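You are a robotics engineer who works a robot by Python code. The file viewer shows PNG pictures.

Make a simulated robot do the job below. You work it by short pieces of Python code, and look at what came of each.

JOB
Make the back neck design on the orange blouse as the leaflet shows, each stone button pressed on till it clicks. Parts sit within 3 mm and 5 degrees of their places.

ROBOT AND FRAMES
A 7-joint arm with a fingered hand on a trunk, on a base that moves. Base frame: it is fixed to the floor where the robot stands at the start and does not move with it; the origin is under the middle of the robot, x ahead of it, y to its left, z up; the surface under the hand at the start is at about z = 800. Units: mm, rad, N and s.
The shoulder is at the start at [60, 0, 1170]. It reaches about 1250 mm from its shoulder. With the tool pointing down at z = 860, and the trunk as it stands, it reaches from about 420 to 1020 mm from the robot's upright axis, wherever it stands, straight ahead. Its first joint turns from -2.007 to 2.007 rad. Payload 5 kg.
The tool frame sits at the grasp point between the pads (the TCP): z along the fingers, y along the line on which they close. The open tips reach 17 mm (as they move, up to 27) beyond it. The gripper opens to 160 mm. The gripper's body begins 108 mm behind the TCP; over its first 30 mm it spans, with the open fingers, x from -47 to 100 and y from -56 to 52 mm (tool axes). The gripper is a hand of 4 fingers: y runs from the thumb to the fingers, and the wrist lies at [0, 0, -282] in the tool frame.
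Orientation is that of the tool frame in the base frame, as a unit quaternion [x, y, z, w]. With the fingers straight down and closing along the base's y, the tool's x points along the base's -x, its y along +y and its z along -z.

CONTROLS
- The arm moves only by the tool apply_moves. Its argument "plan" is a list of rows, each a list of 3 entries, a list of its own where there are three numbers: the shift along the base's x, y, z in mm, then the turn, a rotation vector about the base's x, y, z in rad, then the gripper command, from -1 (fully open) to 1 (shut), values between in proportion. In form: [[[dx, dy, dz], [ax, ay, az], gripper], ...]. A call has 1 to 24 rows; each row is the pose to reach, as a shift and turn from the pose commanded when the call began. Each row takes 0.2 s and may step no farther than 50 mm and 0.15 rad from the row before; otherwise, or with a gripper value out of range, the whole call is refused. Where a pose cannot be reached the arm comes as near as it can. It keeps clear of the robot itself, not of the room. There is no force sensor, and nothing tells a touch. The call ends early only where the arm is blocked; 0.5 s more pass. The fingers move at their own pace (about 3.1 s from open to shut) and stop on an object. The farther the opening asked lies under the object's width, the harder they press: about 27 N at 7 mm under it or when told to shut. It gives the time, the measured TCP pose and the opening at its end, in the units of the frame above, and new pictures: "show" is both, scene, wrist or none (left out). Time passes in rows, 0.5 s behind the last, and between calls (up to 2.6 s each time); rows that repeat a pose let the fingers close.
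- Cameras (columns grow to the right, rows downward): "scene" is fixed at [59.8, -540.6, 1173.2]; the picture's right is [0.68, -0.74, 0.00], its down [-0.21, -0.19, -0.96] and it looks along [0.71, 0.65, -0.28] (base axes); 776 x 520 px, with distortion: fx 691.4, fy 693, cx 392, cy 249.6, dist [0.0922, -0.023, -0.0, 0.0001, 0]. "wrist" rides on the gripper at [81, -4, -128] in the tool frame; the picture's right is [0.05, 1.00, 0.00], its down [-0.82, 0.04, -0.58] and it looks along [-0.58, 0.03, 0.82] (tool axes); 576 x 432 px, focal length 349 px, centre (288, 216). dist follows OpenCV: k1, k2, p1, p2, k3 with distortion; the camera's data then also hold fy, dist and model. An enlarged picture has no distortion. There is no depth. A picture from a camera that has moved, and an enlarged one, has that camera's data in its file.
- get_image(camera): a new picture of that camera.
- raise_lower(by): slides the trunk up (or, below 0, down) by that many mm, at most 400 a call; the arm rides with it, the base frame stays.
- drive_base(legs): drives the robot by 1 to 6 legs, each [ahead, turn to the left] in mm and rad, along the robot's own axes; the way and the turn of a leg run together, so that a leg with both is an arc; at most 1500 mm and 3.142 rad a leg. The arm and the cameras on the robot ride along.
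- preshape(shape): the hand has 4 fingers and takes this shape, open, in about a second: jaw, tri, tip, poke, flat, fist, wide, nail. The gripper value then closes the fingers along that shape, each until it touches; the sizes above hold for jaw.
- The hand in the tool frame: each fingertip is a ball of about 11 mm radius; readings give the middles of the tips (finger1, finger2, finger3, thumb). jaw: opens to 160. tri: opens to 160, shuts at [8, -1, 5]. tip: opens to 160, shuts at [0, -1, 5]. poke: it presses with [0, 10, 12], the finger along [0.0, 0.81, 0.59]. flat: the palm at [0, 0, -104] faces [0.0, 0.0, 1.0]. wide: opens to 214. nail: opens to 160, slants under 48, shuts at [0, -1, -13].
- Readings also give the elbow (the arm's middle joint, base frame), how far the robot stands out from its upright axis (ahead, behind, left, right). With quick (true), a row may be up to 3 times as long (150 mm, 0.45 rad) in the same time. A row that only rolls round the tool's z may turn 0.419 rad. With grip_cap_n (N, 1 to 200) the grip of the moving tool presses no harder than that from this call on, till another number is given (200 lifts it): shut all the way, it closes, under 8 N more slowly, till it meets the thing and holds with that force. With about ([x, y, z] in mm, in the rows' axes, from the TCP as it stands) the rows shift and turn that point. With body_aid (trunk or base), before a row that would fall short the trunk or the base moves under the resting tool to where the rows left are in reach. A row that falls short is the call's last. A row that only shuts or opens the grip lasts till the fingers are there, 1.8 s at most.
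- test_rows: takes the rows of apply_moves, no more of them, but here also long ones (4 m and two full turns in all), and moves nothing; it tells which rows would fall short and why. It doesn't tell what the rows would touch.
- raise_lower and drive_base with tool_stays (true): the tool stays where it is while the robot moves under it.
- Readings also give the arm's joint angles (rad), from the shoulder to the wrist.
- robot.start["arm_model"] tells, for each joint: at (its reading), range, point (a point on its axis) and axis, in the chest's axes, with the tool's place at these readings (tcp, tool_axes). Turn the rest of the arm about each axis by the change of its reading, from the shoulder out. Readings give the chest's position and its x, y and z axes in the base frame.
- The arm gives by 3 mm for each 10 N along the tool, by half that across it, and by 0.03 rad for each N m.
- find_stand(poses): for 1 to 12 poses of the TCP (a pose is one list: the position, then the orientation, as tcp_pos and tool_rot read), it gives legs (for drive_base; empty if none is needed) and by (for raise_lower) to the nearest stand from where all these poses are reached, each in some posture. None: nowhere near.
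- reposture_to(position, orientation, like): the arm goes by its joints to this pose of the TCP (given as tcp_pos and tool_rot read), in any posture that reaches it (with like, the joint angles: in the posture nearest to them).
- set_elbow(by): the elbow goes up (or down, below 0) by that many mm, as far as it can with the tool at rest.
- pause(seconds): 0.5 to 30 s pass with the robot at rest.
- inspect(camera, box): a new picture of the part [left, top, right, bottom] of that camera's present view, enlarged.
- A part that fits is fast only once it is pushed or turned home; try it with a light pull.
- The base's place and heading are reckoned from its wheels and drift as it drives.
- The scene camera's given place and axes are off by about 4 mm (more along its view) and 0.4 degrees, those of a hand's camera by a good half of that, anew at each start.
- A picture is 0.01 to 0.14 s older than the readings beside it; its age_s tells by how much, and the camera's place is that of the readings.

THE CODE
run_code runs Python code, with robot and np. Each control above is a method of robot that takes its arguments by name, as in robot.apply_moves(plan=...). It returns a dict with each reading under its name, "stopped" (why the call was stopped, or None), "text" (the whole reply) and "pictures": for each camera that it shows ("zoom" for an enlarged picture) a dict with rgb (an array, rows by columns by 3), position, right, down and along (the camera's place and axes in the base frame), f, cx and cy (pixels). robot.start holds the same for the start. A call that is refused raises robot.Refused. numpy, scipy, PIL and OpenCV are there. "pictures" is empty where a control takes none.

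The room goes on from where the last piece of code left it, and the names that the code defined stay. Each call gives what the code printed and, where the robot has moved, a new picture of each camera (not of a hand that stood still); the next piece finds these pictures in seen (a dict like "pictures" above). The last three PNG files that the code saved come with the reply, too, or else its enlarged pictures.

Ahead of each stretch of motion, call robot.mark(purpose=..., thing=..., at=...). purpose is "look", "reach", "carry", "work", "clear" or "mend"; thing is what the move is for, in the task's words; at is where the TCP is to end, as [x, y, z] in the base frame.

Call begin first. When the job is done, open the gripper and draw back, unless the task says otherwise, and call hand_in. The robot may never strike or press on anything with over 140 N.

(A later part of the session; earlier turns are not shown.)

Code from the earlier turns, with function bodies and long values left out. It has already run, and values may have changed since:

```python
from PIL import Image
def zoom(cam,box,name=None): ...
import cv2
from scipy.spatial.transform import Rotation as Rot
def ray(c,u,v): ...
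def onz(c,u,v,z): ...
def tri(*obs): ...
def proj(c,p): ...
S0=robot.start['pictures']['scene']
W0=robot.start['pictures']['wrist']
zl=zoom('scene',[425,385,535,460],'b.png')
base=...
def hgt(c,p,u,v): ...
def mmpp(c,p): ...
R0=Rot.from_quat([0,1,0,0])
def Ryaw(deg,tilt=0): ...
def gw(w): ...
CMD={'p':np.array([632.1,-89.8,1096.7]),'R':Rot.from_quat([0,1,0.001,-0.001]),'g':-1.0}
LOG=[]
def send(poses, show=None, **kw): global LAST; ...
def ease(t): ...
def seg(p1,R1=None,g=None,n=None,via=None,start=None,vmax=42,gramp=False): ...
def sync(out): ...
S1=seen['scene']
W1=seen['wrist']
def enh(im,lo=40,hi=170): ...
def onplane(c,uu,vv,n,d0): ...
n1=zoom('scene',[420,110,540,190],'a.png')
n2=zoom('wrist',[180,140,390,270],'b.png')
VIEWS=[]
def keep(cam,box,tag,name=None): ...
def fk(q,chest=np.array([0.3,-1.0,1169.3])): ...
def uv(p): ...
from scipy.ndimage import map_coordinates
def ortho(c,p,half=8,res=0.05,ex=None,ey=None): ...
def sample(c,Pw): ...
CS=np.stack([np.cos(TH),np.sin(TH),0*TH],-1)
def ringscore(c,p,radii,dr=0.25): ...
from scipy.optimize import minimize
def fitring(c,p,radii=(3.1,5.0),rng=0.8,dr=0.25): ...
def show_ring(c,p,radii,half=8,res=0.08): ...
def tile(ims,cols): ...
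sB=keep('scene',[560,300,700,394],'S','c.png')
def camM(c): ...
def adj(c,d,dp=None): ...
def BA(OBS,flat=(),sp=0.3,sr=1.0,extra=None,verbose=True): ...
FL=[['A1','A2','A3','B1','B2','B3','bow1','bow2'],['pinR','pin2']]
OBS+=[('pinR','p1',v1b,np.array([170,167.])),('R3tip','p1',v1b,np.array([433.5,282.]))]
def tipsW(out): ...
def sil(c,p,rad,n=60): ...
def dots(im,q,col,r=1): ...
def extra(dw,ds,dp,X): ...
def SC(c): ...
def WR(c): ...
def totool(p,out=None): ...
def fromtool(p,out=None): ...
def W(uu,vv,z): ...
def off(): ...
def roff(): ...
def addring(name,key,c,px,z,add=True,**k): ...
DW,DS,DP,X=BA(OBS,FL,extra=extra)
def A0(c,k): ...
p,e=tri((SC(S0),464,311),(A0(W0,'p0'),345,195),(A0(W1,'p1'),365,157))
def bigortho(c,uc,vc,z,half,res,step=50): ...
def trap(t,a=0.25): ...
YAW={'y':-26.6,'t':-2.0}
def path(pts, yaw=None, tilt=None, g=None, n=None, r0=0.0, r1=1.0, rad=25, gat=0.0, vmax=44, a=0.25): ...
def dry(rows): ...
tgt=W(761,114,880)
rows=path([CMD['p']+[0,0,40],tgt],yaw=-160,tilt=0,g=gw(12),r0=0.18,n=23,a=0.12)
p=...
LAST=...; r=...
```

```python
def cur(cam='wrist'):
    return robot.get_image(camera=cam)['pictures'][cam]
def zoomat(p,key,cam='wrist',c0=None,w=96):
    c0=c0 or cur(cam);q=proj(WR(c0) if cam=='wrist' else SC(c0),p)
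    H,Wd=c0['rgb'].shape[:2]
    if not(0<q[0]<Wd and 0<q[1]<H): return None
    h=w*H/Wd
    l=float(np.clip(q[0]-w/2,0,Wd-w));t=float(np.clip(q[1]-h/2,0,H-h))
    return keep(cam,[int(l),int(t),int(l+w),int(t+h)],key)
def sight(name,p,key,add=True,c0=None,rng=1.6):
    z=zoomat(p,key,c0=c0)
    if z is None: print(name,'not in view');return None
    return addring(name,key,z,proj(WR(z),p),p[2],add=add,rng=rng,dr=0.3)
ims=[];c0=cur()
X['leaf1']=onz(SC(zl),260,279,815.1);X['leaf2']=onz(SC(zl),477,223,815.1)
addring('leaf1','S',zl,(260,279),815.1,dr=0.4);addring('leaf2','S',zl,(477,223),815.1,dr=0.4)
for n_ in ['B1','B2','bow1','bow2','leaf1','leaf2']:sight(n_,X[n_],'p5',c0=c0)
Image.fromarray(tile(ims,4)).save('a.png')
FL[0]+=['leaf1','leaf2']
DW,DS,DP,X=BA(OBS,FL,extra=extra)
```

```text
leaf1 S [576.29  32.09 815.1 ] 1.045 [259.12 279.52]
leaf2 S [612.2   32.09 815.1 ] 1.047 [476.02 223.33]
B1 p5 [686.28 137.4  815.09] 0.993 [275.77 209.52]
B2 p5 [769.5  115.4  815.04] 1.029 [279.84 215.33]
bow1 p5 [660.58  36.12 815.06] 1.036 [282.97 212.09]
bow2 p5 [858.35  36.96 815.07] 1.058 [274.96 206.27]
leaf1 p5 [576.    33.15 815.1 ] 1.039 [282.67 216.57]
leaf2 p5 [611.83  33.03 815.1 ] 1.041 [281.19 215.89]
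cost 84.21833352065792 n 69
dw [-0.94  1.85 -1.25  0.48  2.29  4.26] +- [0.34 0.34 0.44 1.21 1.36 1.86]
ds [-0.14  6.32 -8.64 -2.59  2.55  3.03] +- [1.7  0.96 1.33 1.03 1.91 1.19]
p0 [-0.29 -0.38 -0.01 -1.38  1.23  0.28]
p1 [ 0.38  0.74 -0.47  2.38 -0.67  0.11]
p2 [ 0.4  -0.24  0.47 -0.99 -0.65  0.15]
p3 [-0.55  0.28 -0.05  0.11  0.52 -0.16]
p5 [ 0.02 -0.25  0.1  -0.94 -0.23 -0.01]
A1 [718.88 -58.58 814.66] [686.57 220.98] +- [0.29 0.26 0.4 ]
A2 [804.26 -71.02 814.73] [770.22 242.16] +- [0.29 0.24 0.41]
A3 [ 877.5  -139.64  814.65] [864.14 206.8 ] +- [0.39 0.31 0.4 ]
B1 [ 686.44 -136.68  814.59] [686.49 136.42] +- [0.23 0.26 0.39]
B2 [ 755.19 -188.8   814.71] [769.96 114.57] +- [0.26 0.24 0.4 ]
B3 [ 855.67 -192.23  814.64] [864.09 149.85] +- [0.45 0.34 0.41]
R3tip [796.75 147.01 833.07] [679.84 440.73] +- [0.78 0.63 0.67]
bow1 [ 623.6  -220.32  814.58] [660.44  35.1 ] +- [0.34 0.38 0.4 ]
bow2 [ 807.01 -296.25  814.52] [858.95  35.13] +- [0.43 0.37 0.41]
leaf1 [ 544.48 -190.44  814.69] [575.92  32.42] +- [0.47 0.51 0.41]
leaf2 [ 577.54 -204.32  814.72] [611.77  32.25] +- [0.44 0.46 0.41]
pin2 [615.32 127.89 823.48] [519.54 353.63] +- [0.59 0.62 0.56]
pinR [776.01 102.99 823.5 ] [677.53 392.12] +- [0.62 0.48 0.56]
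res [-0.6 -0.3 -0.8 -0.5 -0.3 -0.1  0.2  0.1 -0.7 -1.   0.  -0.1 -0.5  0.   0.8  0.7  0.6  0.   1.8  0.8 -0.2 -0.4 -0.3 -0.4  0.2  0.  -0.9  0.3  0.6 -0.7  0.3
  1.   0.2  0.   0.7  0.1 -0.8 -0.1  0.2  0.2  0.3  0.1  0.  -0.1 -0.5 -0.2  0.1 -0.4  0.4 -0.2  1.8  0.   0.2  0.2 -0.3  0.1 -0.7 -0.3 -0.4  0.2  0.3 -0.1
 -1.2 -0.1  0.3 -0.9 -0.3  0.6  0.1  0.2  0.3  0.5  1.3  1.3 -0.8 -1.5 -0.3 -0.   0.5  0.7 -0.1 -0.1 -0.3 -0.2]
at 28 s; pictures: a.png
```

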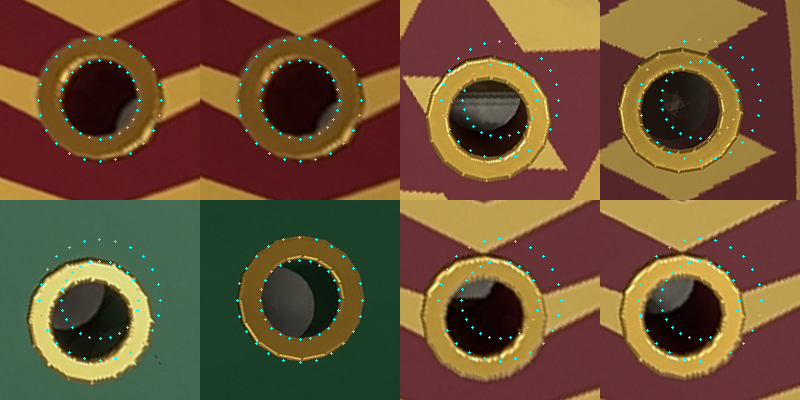

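```python
def fitring(c,p,radii=(3.1,4.85),rng=3.0,dr=0.25):
    p=np.array(p,float);res=0.08;half=rng+radii[1]+1
    im=cv2.GaussianBlur(ortho(c,p,half,res,ex=np.array([1.,0,0]),ey=np.array([0,1.,0])).astype(np.float32),(0,0),dr/res*0.6)
    gx=cv2.Sobel(im,cv2.CV_32F,1,0)/8;gy=cv2.Sobel(im,cv2.CV_32F,0,1)/8;n=im.shape[0];m=(n-1)/2
    def sc(a,b,s):
        t=0
        for r_ in radii:
            xx=m+(np.asarray(a)[...,None]+s*r_*CS[:,0])/res;yy=m+(np.asarray(b)[...,None]+s*r_*CS[:,1])/res
            g=np.stack([map_coordinates(gx[...,k],[yy,xx],order=1)*CS[:,0]+map_coordinates(gy[...,k],[yy,xx],order=1)*CS[:,1] for k in range(3)],-1)
            t=t+np.sqrt(np.linalg.norm(g,axis=-1)+0.2).mean(-1)
        return t
    aa,bb=np.meshgrid(np.arange(-rng,rng+.01,0.15),np.arange(-rng,rng+.01,0.15))
    S=sc(aa,bb,1.0);i=np.unravel_index(S.argmax(),S.shape);x0=np.array([aa[i],bb[i],0.])
    o=minimize(lambda x:-sc(x[0:1],x[1:2],1+x[2]/5)[0],x0,method='Nelder-Mead',options=dict(xatol=0.005,fatol=1e-4,initial_simplex=[x0,x0+[.1,0,0],x0+[0,.1,0],x0+[0,0,.1]]))
    return p+[o.x[0],o.x[1],0],1+o.x[2]/5
RR=(3.1,4.85)
old=[o for o in OBS if o[1]=='p5'];OBS=[o for o in OBS if o[1]!='p5'];ims=[]
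for n_,k,c,q in old: addring(n_,k,c,q,X[n_][2],rng=3)
Image.fromarray(tile(ims,3)).save('a.png')
DW,DS,DP,X=BA(OBS,FL,extra=extra)
```

```text
B1 p5 [684.77 137.91 814.59] 1.008 [260.4  213.16]
B2 p5 [768.97 116.36 814.71] 1.006 [263.22 209.54]
bow1 p5 [658.66  36.29 814.58] 0.997 [270.15 215.47]
bow2 p5 [858.79  35.69 814.52] 1.026 [276.4  206.07]
leaf1 p5 [574.32  34.04 814.69] 1.014 [270.19 217.26]
leaf2 p5 [610.33  34.03 814.72] 1.005 [267.74 215.64]
cost 83.20283288745257 n 69
dw [-0.25  1.22 -0.11 -1.46  1.25  3.5 ] +- [0.34 0.34 0.44 1.21 1.36 1.86]
ds [-0.66  5.04 -5.88 -3.92  3.29  2.8 ] +- [1.69 0.95 1.32 1.03 1.91 1.2 ]
p0 [-0.31 -0.24 -0.07 -1.16  1.51  0.38]
p1 [ 0.29  0.77 -0.41  2.83 -0.38  0.44]
p2 [ 0.35 -0.24  0.58 -1.09 -0.82 -0.03]
p3 [-0.51  0.17  0.16 -0.36  0.06 -0.28]
p5 [ 0.19 -0.5  -0.37 -0.8  -0.57  0.18]
A1 [719.15 -58.24 814.94] [686.7 221.4] +- [0.29 0.26 0.4 ]
A2 [804.35 -70.65 814.99] [770.16 242.54] +- [0.29 0.24 0.41]
A3 [ 877.4  -139.    814.86] [863.8  207.34] +- [0.39 0.31 0.4 ]
B1 [ 686.73 -136.18  814.98] [686.57 136.99] +- [0.23 0.26 0.39]
B2 [ 755.62 -187.81  814.9 ] [769.98 115.66] +- [0.25 0.23 0.4 ]
B3 [ 855.74 -191.54  814.91] [863.9  150.52] +- [0.45 0.34 0.41]
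R3tip [796.71 146.67 833.11] [679.93 440.39] +- [0.78 0.63 0.68]
bow1 [ 624.15 -219.34  814.94] [660.57  36.21] +- [0.34 0.37 0.4 ]
bow2 [ 807.23 -295.48  814.91] [858.86  35.92] +- [0.43 0.37 0.41]
leaf1 [ 545.6  -189.36  814.93] [576.53  33.84] +- [0.47 0.51 0.41]
leaf2 [ 578.69 -203.08  814.93] [612.35  33.83] +- [0.43 0.45 0.41]
pin2 [615.81 127.49 823.66] [520.15 353.44] +- [0.59 0.62 0.56]
pinR [776.02 102.74 823.67] [677.63 391.89] +- [0.62 0.48 0.56]
res [-0.6 -0.2 -0.9 -0.4 -0.1 -0.6 -0.3 -0.1  0.7 -0.3 -0.  -0.1  0.  -0.1 -0.1  0.9  0.6 -0.1  0.7 -0.   1.2  0.3 -0.5 -0.1  0.1 -0.2 -0.9  0.1  0.6 -0.4  0.4
  1.   0.2  0.   0.6 -0.2 -0.6 -0.  -0.4  0.1 -0.6  0.1  0.  -0.2  0.6 -0.  -0.4 -0.1  0.1 -0.2  1.4 -0.1  0.1  0.1 -0.6  0.  -0.2 -0.1 -0.1  0.1  0.5 -0.1
 -1.   0.1  0.3 -1.  -0.5  1.   0.4  0.2  0.1  0.1  0.6 -0.   0.6 -0.3  0.4 -0.1 -0.5  0.1 -0.4  0.1 -0.1  0. ]
at 28 s; pictures: a.png
```

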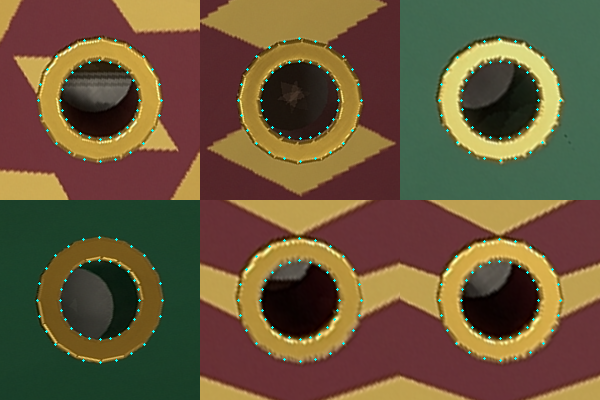

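```python
OFF=np.array([-1.2,2.8,-0.7])
tgt=W(761,115.6,836)
robot.mark(purpose='reach',thing='right neck band',at=list(tgt))
r=send(path([tgt+OFF],yaw=-204,tilt=-1.5,g=gw(36),n=14,r1=0.8,a=0.45))
print(uv(r['tcp_pos']),r['fingertips'])
h1=keep('wrist',[190,130,390,280],'p6','a.png')
h2=keep('scene',[490,300,610,380],'p6','b.png')
h3=keep('scene',[580,300,720,400],'p6','c.png')
```

```text
t 31.4 tcp [746.7, -183.8, 835.5] err [ 0.59 -2.18  0.2 ] roterr(mrad) [ 3.27 -2.09  6.06] w 36.7 tips [-0.2, 26.7, -12.3] [-0.3, -31.2, -13.1]
[760.2  115.94 835.5 ] [[30.2, 118.8, -10.2], [-0.2, 26.7, -12.3], [-29.1, 124.8, -15.7], [-0.3, -31.2, -13.1]]
at 31 s; pictures: scene, wrist, a.png, b.png, c.png
```

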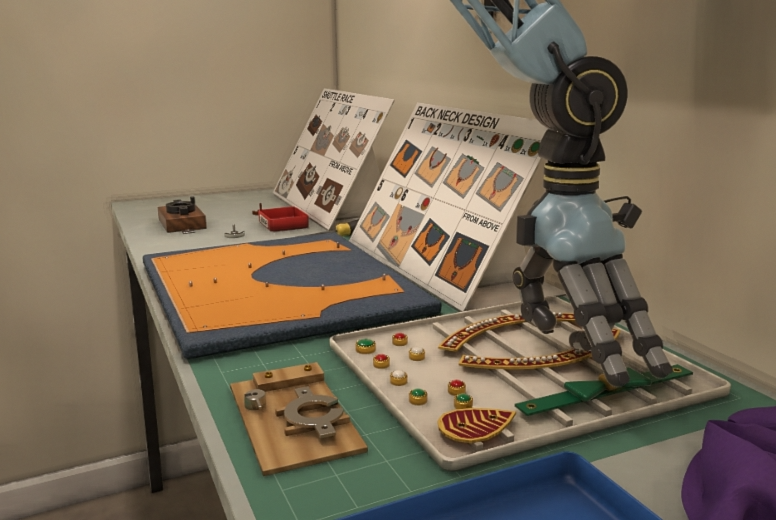

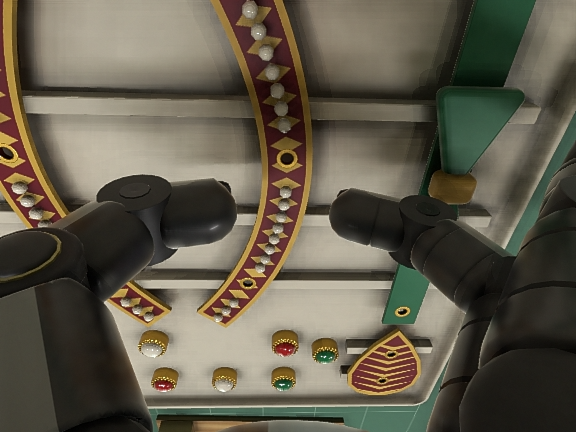

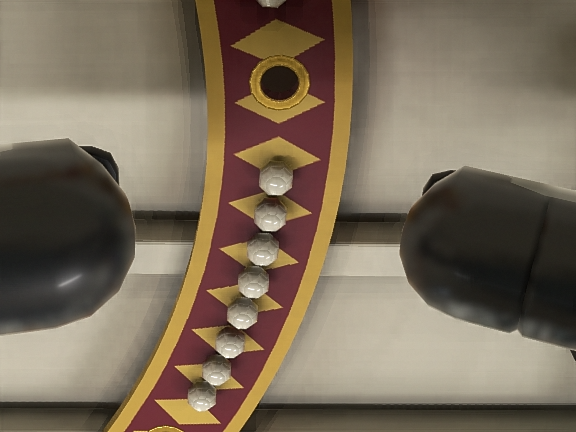

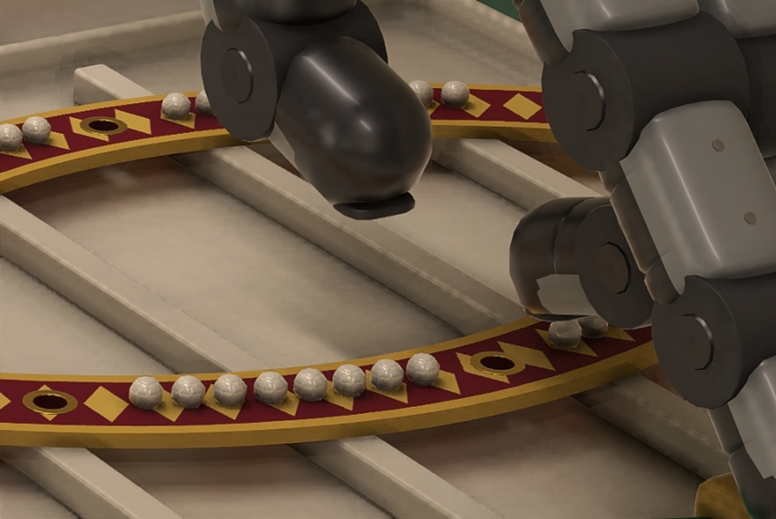

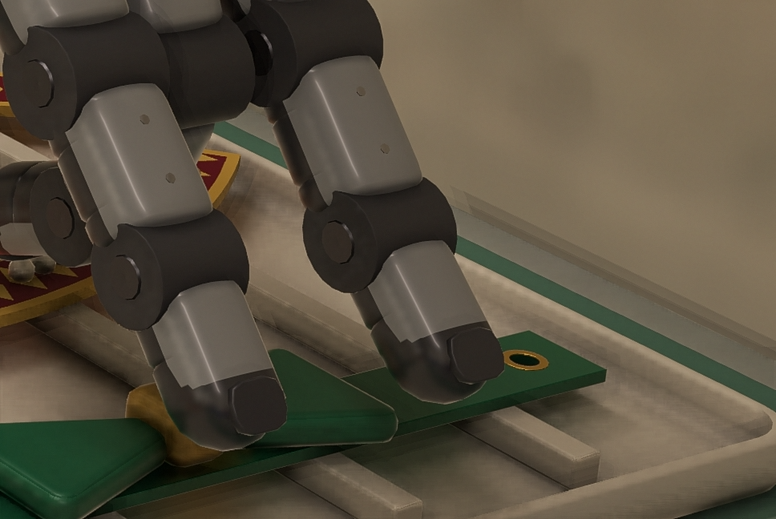

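```python
c0=cur();ims=[]
p,e=tri((WR(c0),427,207),(SC(h2),612,267));print('f2 distal cap (different faces)',totool(p),e)
tx=Rot.from_quat(LAST['tool_rot']).apply([1,0,0]);t0=np.array(LAST['tcp_pos'])@tx
print('cap',totool(onplane(SC(h2),612,267,tx,t0-11)))
for nm,q,xx in [('thumb nail near corner low',(357,219),-4),('thumb nail far corner low',(412,208),5),('thumb far top',(410,194),5),('f2 bottom',(545,320),-4)]:
    print(nm,totool(onplane(SC(h2),*q,tx,t0+xx)))
for n_ in ['B2','B1','bow1','leaf1','leaf2']:sight(n_,X[n_],'p6',c0=c0,rng=2.5)
Image.fromarray(tile(ims,5)).save('a.png')
b6a=keep('wrist',[120,315,250,412],'p6','b.png');b6b=keep('wrist',[255,310,435,412],'p6','c.png')
p,e=tri((WR(c0),452,189),(SC(sB),272,428));print('knot top',uv(p),e)
```

```text
f2 distal cap (different faces) [  3.53  47.97 -15.83] [7.3814114133579105, 7.381411413357707]
cap [-11.    53.75 -22.42]
thumb nail near corner low [ -4.  -25.7  -0.8]
thumb nail far corner low [  5.   -21.24  -3.04]
thumb far top [  5.   -22.05  -5.54]
f2 bottom [-4.   29.01 -1.83]
B2 p6 [769.79 116.67 814.9 ] 1.013 [276.14 221.26]
B1 p6 [687.35 137.98 814.98] 1.0 [280.31 213.92]
bow1 p6 [661.09  38.09 814.94] 0.999 [272.82 214.72]
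leaf1 p6 [577.58  35.8  814.93] 1.004 [277.7 215.7]
leaf2 p6 [613.18  35.74 814.93] 1.007 [278.08 213.93]
knot top [760.86  38.65 824.39] [1.0383430199813586, 1.0383430199813373]
at 31 s; pictures: a.png, b.png, c.png
```

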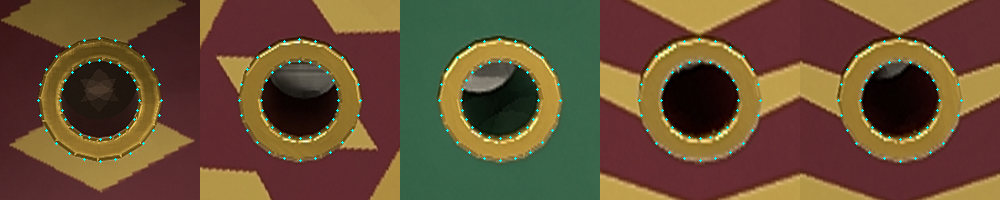

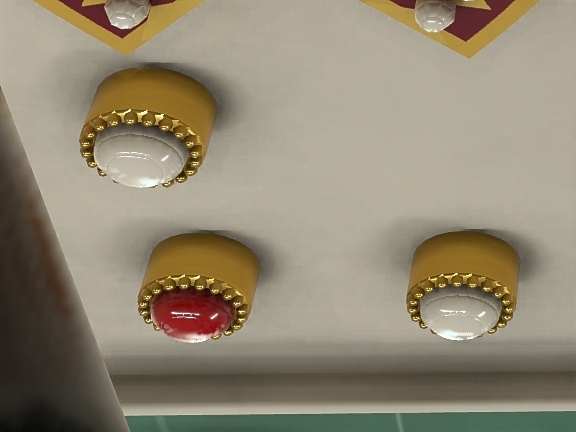

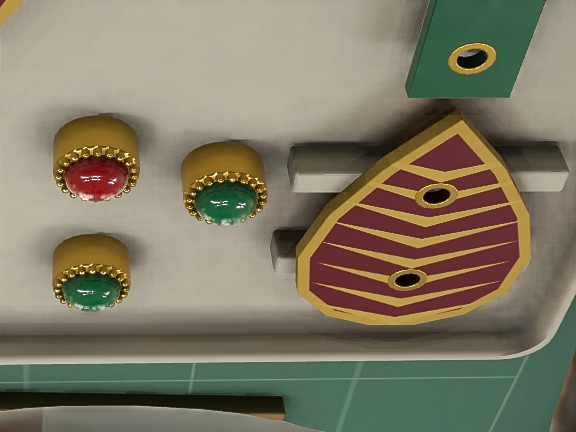

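```python
DW,DS,DP,X=BA(OBS,FL,extra=extra,sp=0.4,sr=2.0,verbose=False)
print(DW,DS,DP['p6'],uv(X['B2']),uv(X['B1']))
tgt=W(761,116.3,809.3)
robot.mark(purpose='reach',thing='right neck band',at=list(tgt))
r=send(path([tgt+np.array([-0.6,2.3,-0.7])],yaw=-204.3,tilt=-2.0,n=5,a=0.45))
print(uv(r['tcp_pos']),r['fingertips'])
h1=keep('wrist',[190,130,390,280],'p7','a.png')
h2=keep('scene',[490,320,610,400],'p7','b.png')
h3=keep('scene',[580,330,700,420],'p7','c.png')
```

```text
[-0.1   0.92 -0.32 -3.06  0.27  2.97] [-1.25  5.1  -5.92 -3.86  3.78  2.59] [ 0.12 -0.61  0.49 -0.93  1.04  2.4 ] [769.93 115.77 814.93] [686.57 137.09 814.86]
t 32.7 tcp [748.7, -184.7, 808.5] err [ 1.72 -3.23 -0.1 ] roterr(mrad) [4.62 1.77 2.98] w 37.2 tips [-0.2, 29.4, -12.3] [0.3, -30.3, -14.1]
[762.39 115.87 808.5 ] [[30.2, 125.8, -15.6], [-0.2, 29.4, -12.3], [-29.1, 124.8, -15.7], [0.3, -30.3, -14.1]]
at 33 s; pictures: scene, wrist, a.png, b.png, c.png
```

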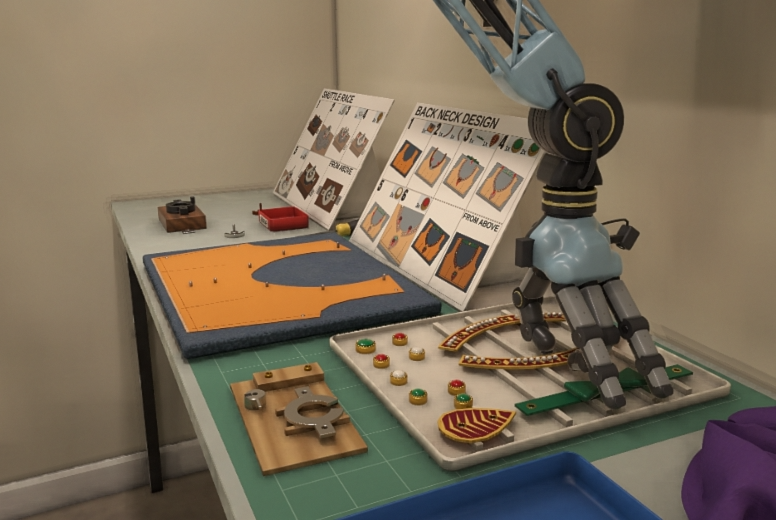

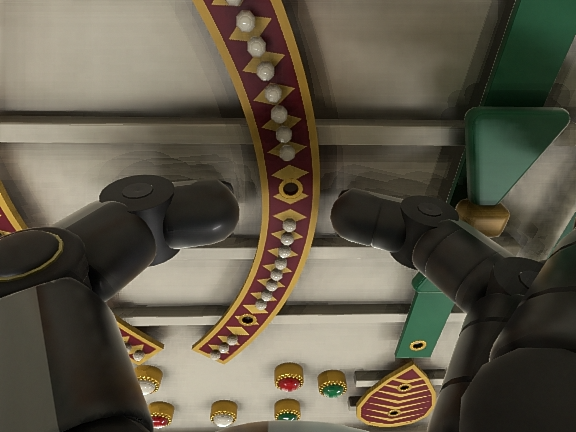

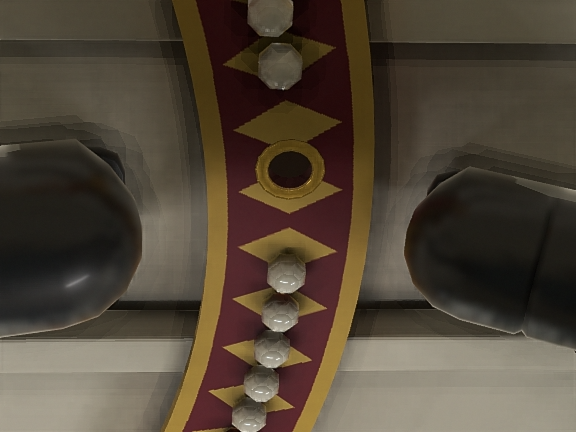

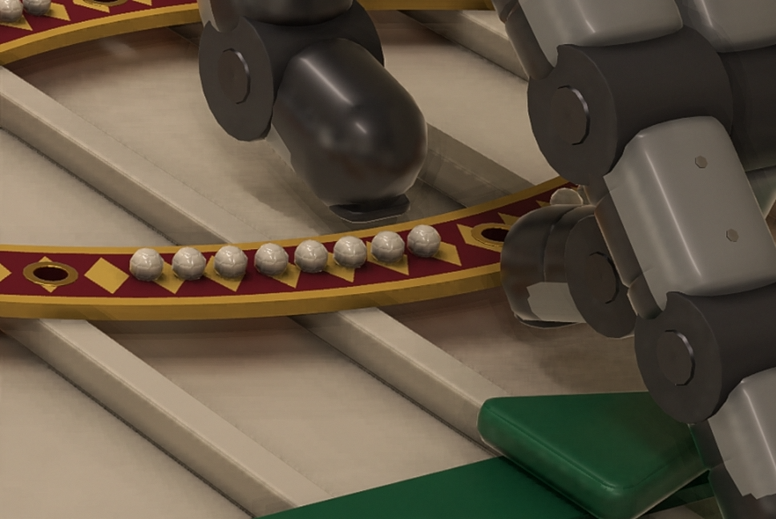

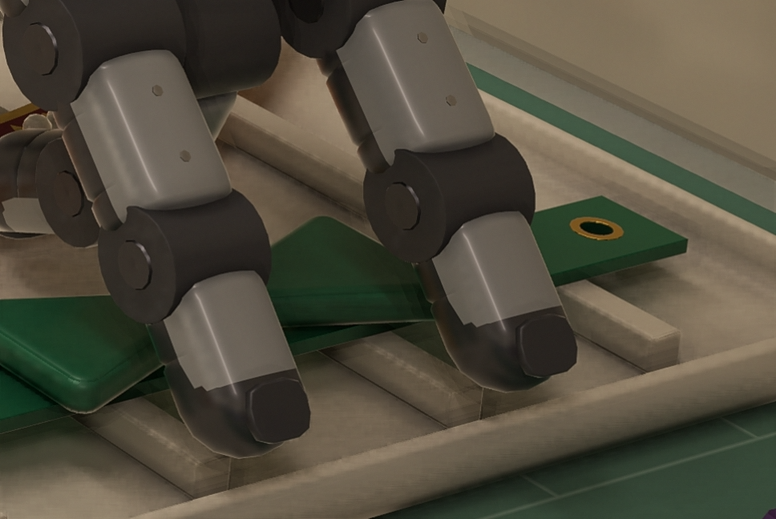

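```python
r=send([(CMD['p'],CMD['R'],1.0)]*2,grip_cap_n=5)
print(uv(r['tcp_pos']),r['fingertips'])
h1=keep('wrist',[220,150,360,255],'p7b','a.png')
h2=keep('scene',[510,320,610,387],'p7b','b.png')
```

```text
t 34.6 tcp [748.4, -185.0, 811.5] err [ 1.42 -3.53  2.9 ] roterr(mrad) [-1.25  3.    1.05] w 15.3 tips [-0.7, 16.7, -11.7] [-0.9, -22.7, -14.6]
[762.23 115.48 811.5 ] [[30.4, 115.9, -5.3], [-0.7, 16.7, -11.7], [-30.0, 115.2, -5.5], [-0.9, -22.7, -14.6]]
at 35 s; pictures: scene, wrist, a.png, b.png
```

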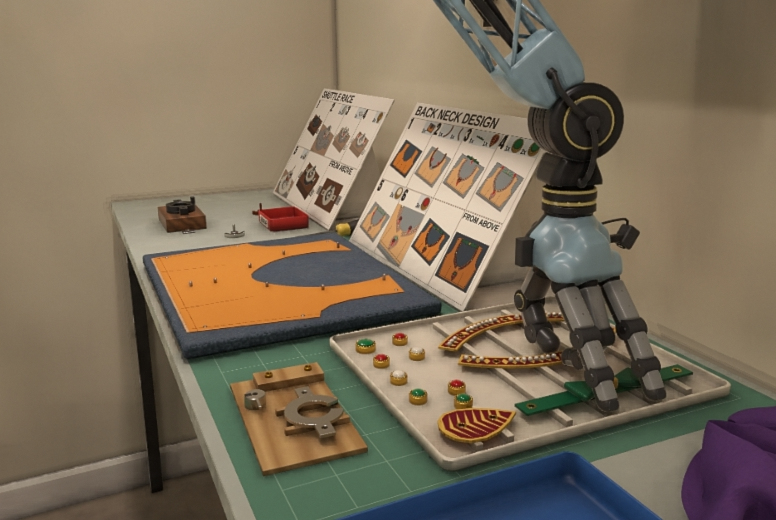

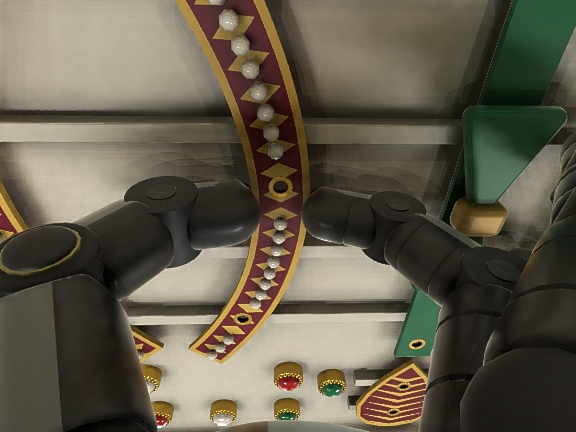

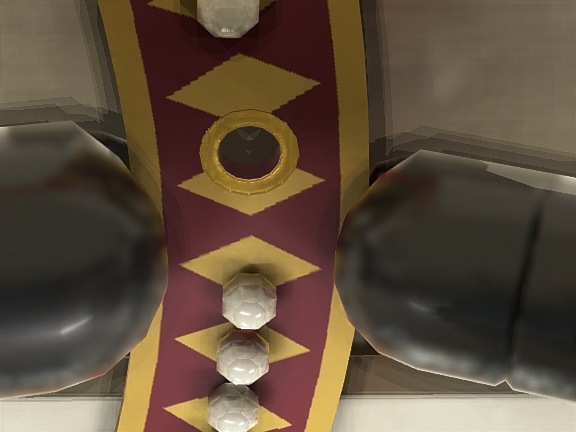

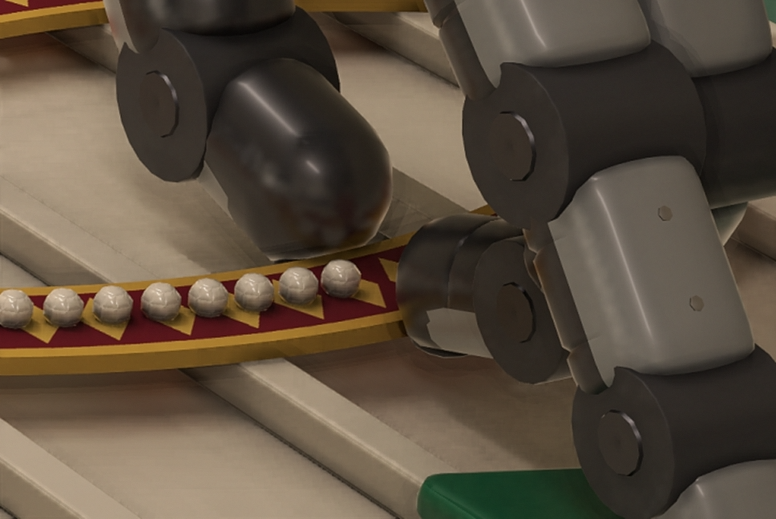

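```python
robot.mark(purpose='carry',thing='right neck band',at=list(CMD['p']+[0,0,22]))
r=send(path([CMD['p']+[0,0,22]],n=4,a=0.3))
print(uv(r['tcp_pos']),r['fingertips'])
h1=keep('wrist',[220,150,360,255],'p7c','a.png')
h2=keep('scene',[440,290,650,400],'p7c','b.png')
```

```text
t 35.9 tcp [747.5, -183.7, 831.5] err [ 0.52 -2.23  0.9 ] roterr(mrad) [2.65 2.16 1.04] w 13.7 tips [-0.4, 17.0, -9.9] [-0.3, -21.3, -14.0]
[760.9  116.34 831.5 ] [[29.2, 99.9, 2.7], [-0.4, 17.0, -9.9], [-30.1, 101.3, 2.1], [-0.3, -21.3, -14.0]]
at 36 s; pictures: scene, wrist, a.png, b.png
```

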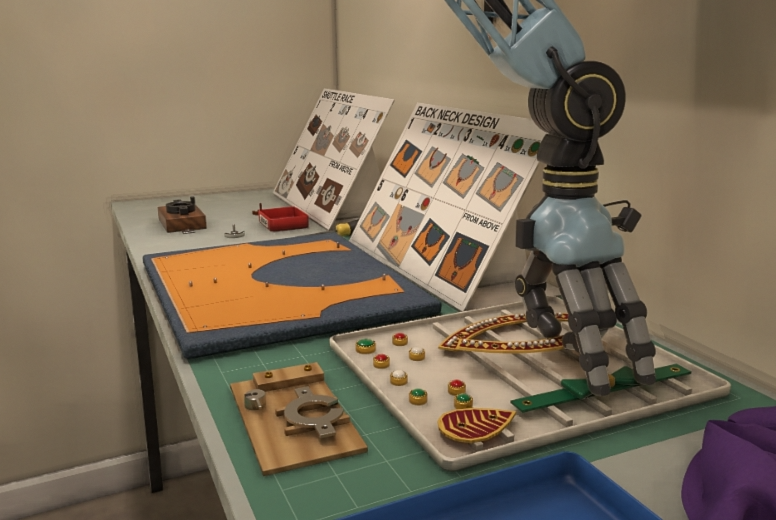

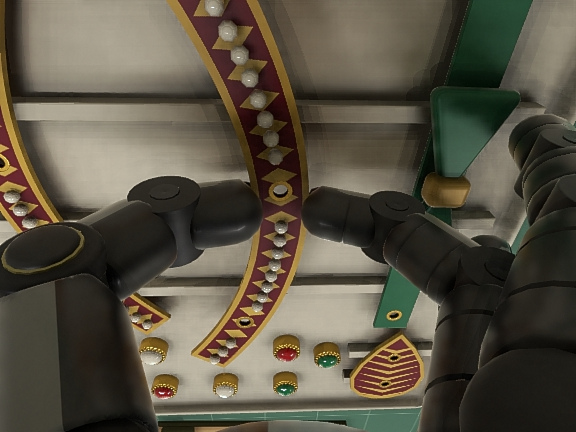

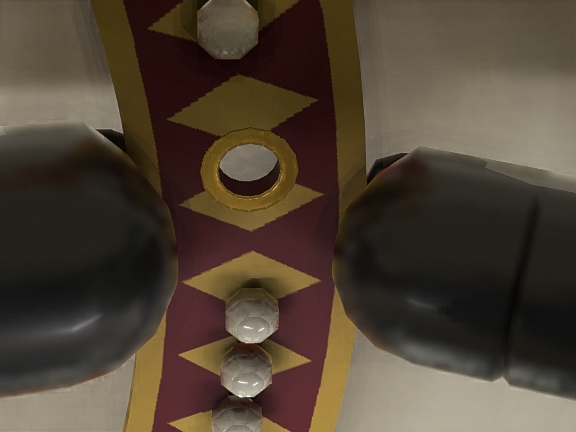

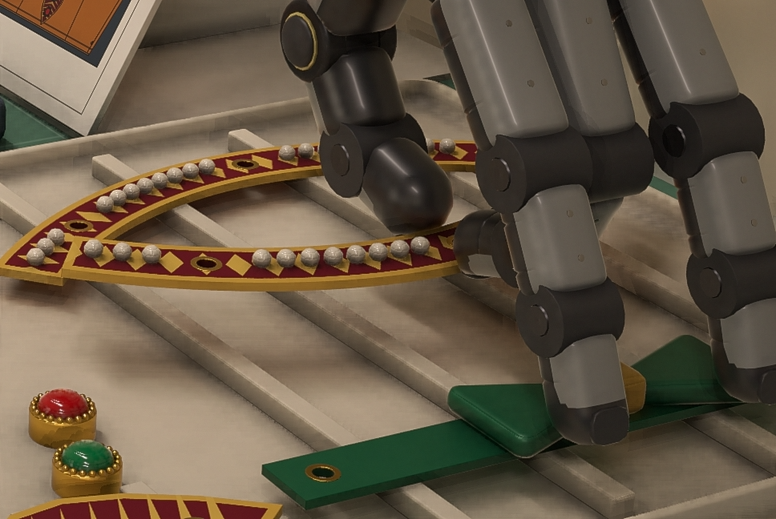

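```python
Image.fromarray(cur('scene')['rgb']).save('a.png');Image.fromarray(cur()['rgb']).save('b.png')
print(robot.test_rows(plan=[[[0,0,1],[0,0,0],1.0]])['text'])
```

```text
every row is in reach
fingertips at the last pose, as now bent (base frame): [[735.0, -287.0, 834.0], [741.0, -199.0, 844.0], [679.0, -264.0, 834.0], [757.0, -163.0, 846.0]]
at 36 s; pictures: scene, wrist, a.png, b.png
```

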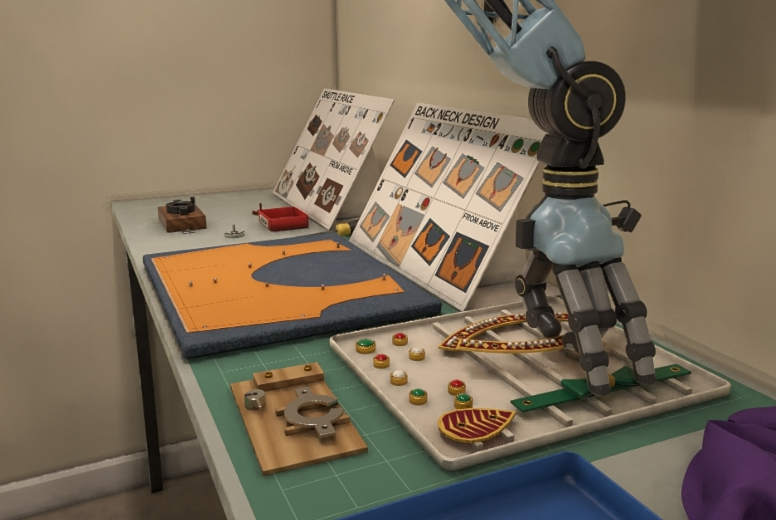

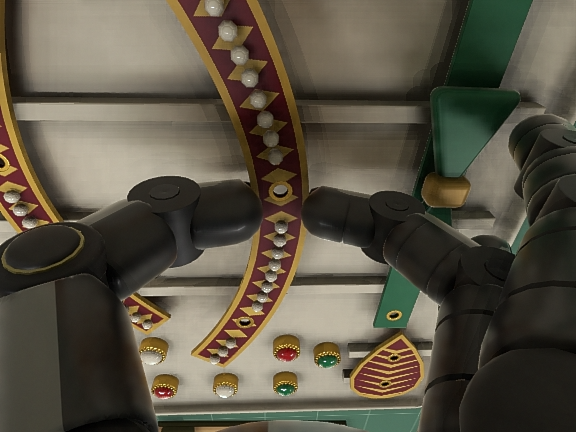

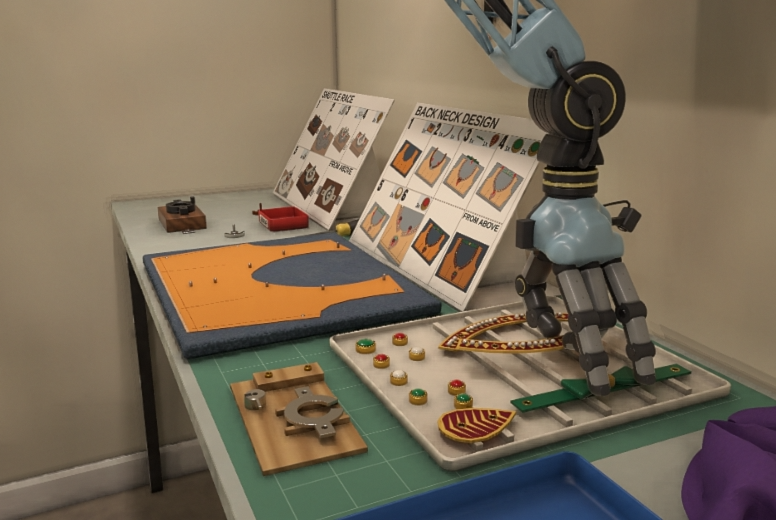

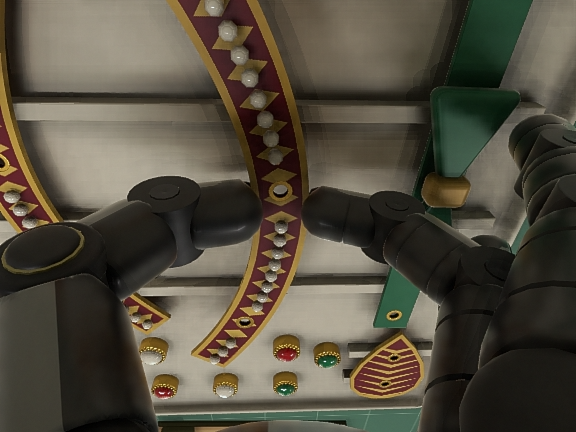

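```python
def ringpx(c,px,z,rng=2.5,dr=0.3,cam=None):
    cc=SC(c) if (cam or c.get('cam'))=='scene' else WR(c)
    p,s=fitring(cc,onz(cc,*px,z),RR,rng=rng,dr=dr);ims.append(show_ring(cc,p,np.array(RR)*s));return cc,proj(cc,p),p,s
ims=[]
a=ringpx(h1,(250,169),834);print('B2',totool(a[2]),a[3])
z=keep('wrist',[197,287,293,359],'p7c','a.png');b=ringpx(z,(288,215),834)
z2=keep('scene',[450,310,570,390],'p7c','b.png');c=ringpx(z2,proj(SC(z2),b[2]),834,rng=4,dr=0.4)
p,e=tri((b[0],*b[1]),(c[0],*c[1]));print('B1',uv(p),totool(p),e,b[3])
dB12=np.linalg.norm(X['B1']-X['B2']);print(dB12)
for zz in (832,833,834,835,836):
    q=onz(a[0],*a[1],zz);print(zz,np.linalg.norm(q-p),totool(q))
Image.fromarray(tile(ims,3)).save('c.png')
```

```text
B2 [ 3.73 -2.84 -2.61] 1.0109231975485673
B1 [678.   138.44 833.56] [-83.54 -19.5   -2.46] [0.21575927472508824, 0.21575927472502246] 1.0329597860077058
86.03718253381417
832 87.67674289025172 [ 2.52 -2.82 -0.6 ]
833 88.26058824104946 [ 3.13 -2.83 -1.6 ]
834 88.85613900550632 [ 3.74 -2.84 -2.61]
835 89.46316141727091 [ 4.35 -2.85 -3.61]
836 90.08142356821675 [ 4.97 -2.87 -4.61]
at 36 s; pictures: a.png, b.png, c.png
```

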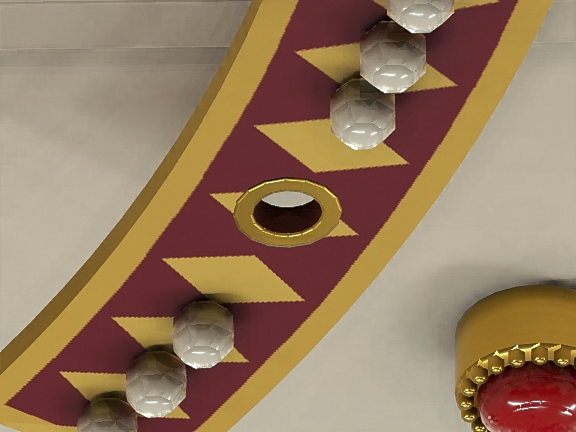

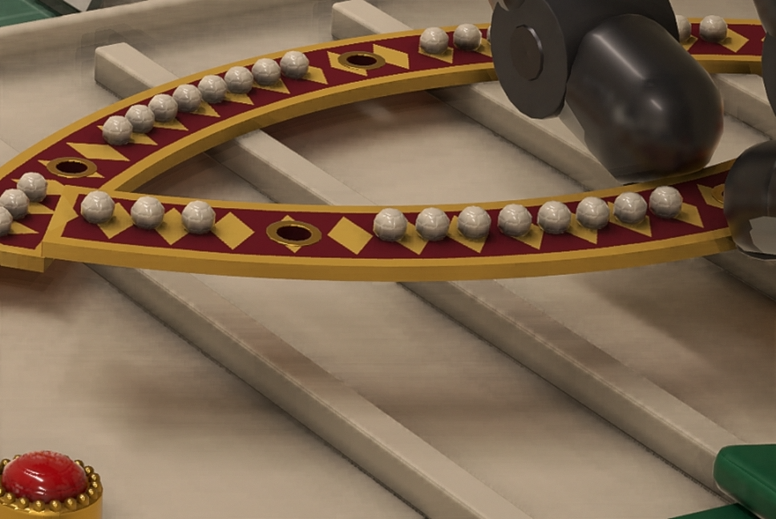

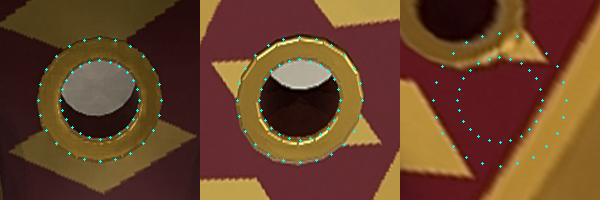

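```python
ims=[]
c=ringpx(z2,(293,233),836,rng=1.5,dr=0.4)
p,e=tri((b[0],*b[1]),(c[0],*c[1]));print('B1',uv(p),totool(p),e,b[3])
for zz in (832,833,834,835,836,837):
    q=onz(a[0],*a[1],zz);print(zz,np.linalg.norm(q-p),totool(q))
print('before lift, B2 in tool', totool(onz(WR(VIEWS[-6]),250,152,814.9),LOG[-2]),VIEWS[-6]['tag'],VIEWS[-6]['box'])
ST={k:onz(SC(c_),uu,vv,823.0) for k,(c_,uu,vv) in base.items()}
for k,o in ST.items(): print(k,o,uv(o))
for a_,b_ in [('leaf_lo','leaf_hi'),('L1','L2'),('L2','L3'),('R1','R2'),('R2','R3'),('R3','L3')]:
    d=ST[b_]-ST[a_];print(a_,b_,np.linalg.norm(d),np.degrees(np.arctan2(d[1],d[0])))
for a_,b_ in [('leaf1','leaf2'),('A1','A2'),('A2','A3'),('B1','B2'),('B2','B3'),('bow1','bow2')]:
    d=X[b_]-X[a_];print(a_,b_,np.linalg.norm(d),np.degrees(np.arctan2(d[1],d[0])))
```

```text
B1 [682.28 137.7  836.33] [-79.25 -18.8   -5.22] [0.7400221473765783, 0.7400221473764235] 1.0329597860077058
832 83.43658059385044 [ 2.52 -2.82 -0.6 ]
833 83.9857037430923 [ 3.13 -2.83 -1.6 ]
834 84.54759425760055 [ 3.74 -2.84 -2.61]
835 85.12199930552765 [ 4.35 -2.85 -3.61]
836 85.70866727635921 [ 4.97 -2.87 -4.61]
837 86.30734810145691 [ 5.58 -2.88 -5.62]
before lift, B2 in tool [ 6.73 -4.95 -3.6 ] p7b [220, 150, 360, 255]
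leaf_lo [582.95 344.57 823.  ] [406.72 541.43 823.  ]
leaf_hi [616.07 330.56 823.  ] [442.67 541.15 823.  ]
L1 [696.51 352.4  823.  ] [508.63 592.12 823.  ]
L2 [780.93 369.79 823.  ] [579.98 640.49 823.  ]
L3 [873.63 330.83 823.  ] [680.53 639.97 823.  ]
R1 [657.17 257.4  823.  ] [508.64 489.3  823.  ]
R2 [704.42 185.41 823.  ] [579.84 440.86 823.  ]
R3 [797.27 147.22 823.  ] [680.25 441.11 823.  ]
leaf_lo leaf_hi 35.955296785853555 -22.93418501076793
L1 L2 86.19520330960428 11.635865375743917
L2 L3 100.55532031246926 -22.796799063369814
R1 R2 86.11177316015694 -56.72357911557026
R2 R3 100.4066105151915 -22.358060525621358
R3 L3 198.856761448212 67.41826810699159
leaf1 leaf2 35.881232271419215 -22.464060718310463
A1 A2 86.091078524128 -8.262742762881823
A2 A3 100.21205799341618 -43.09022642535939
B1 B2 86.03718253381417 -36.85095960752029
B2 B3 100.25936295460701 -2.144132252403541
bow1 bow2 198.29279914194922 -22.60465816477183
at 36 s; pictures: none, as the robot has not moved
```

```python
robot.mark(purpose='carry',thing='right neck band',at=list(CMD['p']+[0,0,30]))
r=send(path([CMD['p']+[0,0,30]],n=4,a=0.3),grip_cap_n=8)
print(uv(r['tcp_pos']),r['fingertips'])
```

```text
t 37.1 tcp [748.9, -183.1, 861.3] err [ 1.92 -1.63  0.7 ] roterr(mrad) [2.65 2.16 1.04] w 13.7 tips [-0.4, 17.0, -9.9] [-0.3, -21.3, -14.0]
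[761.96 117.43 861.3 ] [[29.7, 98.1, 3.2], [-0.4, 17.0, -9.9], [-30.2, 99.0, 2.6], [-0.3, -21.3, -14.0]]
at 37 s; pictures: scene, wrist
```

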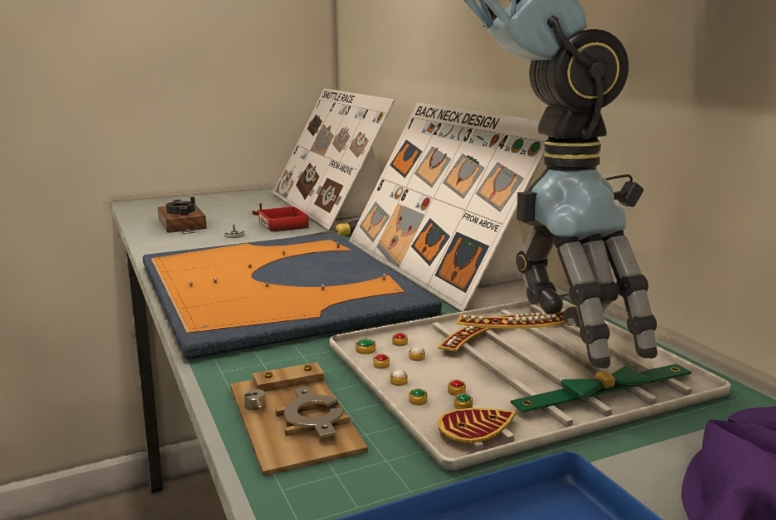

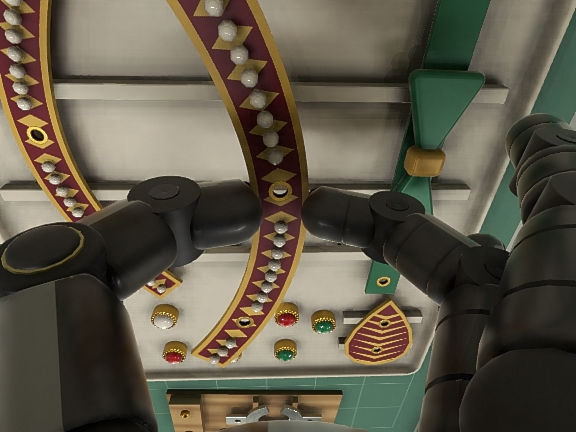

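```python
hB2=np.array([5.3,-2.9,-5.2]);hB1=np.array([-79.25,-18.8,-5.2])
Rt=Ryaw(-226.1,-4)
pt=ST['R2']+[0,0,28]-Rt.apply(hB2);print(pt,pt+Rt.apply(hB1),ST['R1'])
rows=path([W(610,215,866),pt+[0,0,10]+OFF,pt+OFF],yaw=-226.1,tilt=-4,g=gw(9),n=18,rad=70)
print(len(rows),dry(rows))
for p,R,g in rows:print(uv(p),end=' ')
robot.mark(purpose='carry',thing='right neck band',at=list(pt))
r=send(rows)
print(uv(r['tcp_pos']),r['fingertips'],r['joint angles'])
```

```text
[698.39 186.97 846.01] [657.22 257.33 849.89] [657.17 257.4  823.  ]
18 every row is in reach
fingertips at the last pose, as now bent (base frame): [[648.0, 97.0, 850.0], [687.0, 176.0, 858.0], [606.0, 140.0, 850.0], [715.0, 203.0, 859.0]]
[756.77 120.01 860.7 ] [748.38 125.44 861.  ] [734.39 134.49 861.51] [714.81 147.16 862.22] [690.34 163.   863.1 ] [665.24 179.41 864.  ] [643.02 199.43 864.46] [625.51 223.73 864.32] [612.19 250.57 863.71] [602.18 278.82 862.77] [594.75 307.85 861.6 ] [589.27 337.31 860.25] [584.26 366.85 858.86] [579.39 395.57 857.34] [575.51 418.51 855.56] [572.74 434.79 853.38] [571.5  442.13 848.65] [571.5  442.13 845.31] t 41.3 tcp [699.1, 187.6, 846.9] err [ 1.91 -2.17  1.59] roterr(mrad) [ 1.47 -2.12 -1.76] w 13.7 tips [-0.4, 17.0, -9.9] [-0.3, -21.3, -14.0]
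[574.09 440.85 846.9 ] [[29.7, 98.1, 3.2], [-0.4, 17.0, -9.9], [-30.2, 99.0, 2.6], [-0.3, -21.3, -14.0]] [-0.761, 0.922, -0.648, 1.749, 0.7, 0.78, 2.14]
at 41 s; pictures: scene, wrist
```

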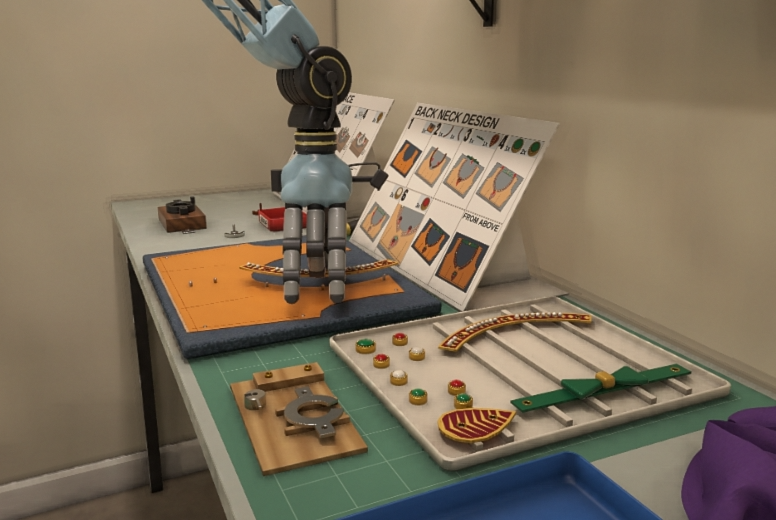

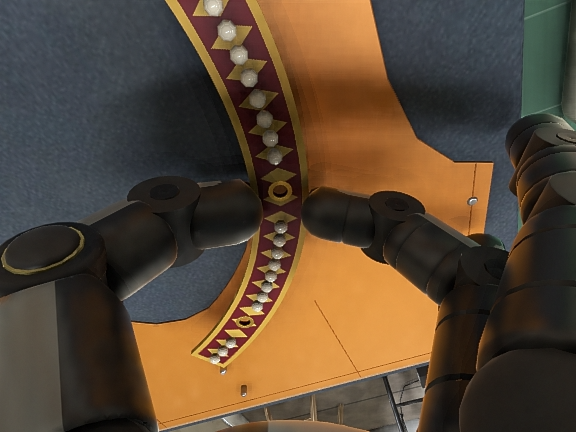

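```python
q1=keep('wrist',[190,335,286,407],'p8');q2=keep('wrist',[425,165,521,237],'p8');q3=keep('wrist',[233,153,329,225],'p8');q4=keep('wrist',[197,287,293,359],'p8')
Image.fromarray(tile([q1['rgb'],q2['rgb'],q3['rgb'],q4['rgb']],2)).save('a.png')
q5=keep('scene',[232,245,322,305],'p8','b.png');q6=keep('scene',[320,245,410,305],'p8','c.png')
```

```text
at 41 s; pictures: a.png, b.png, c.png
```

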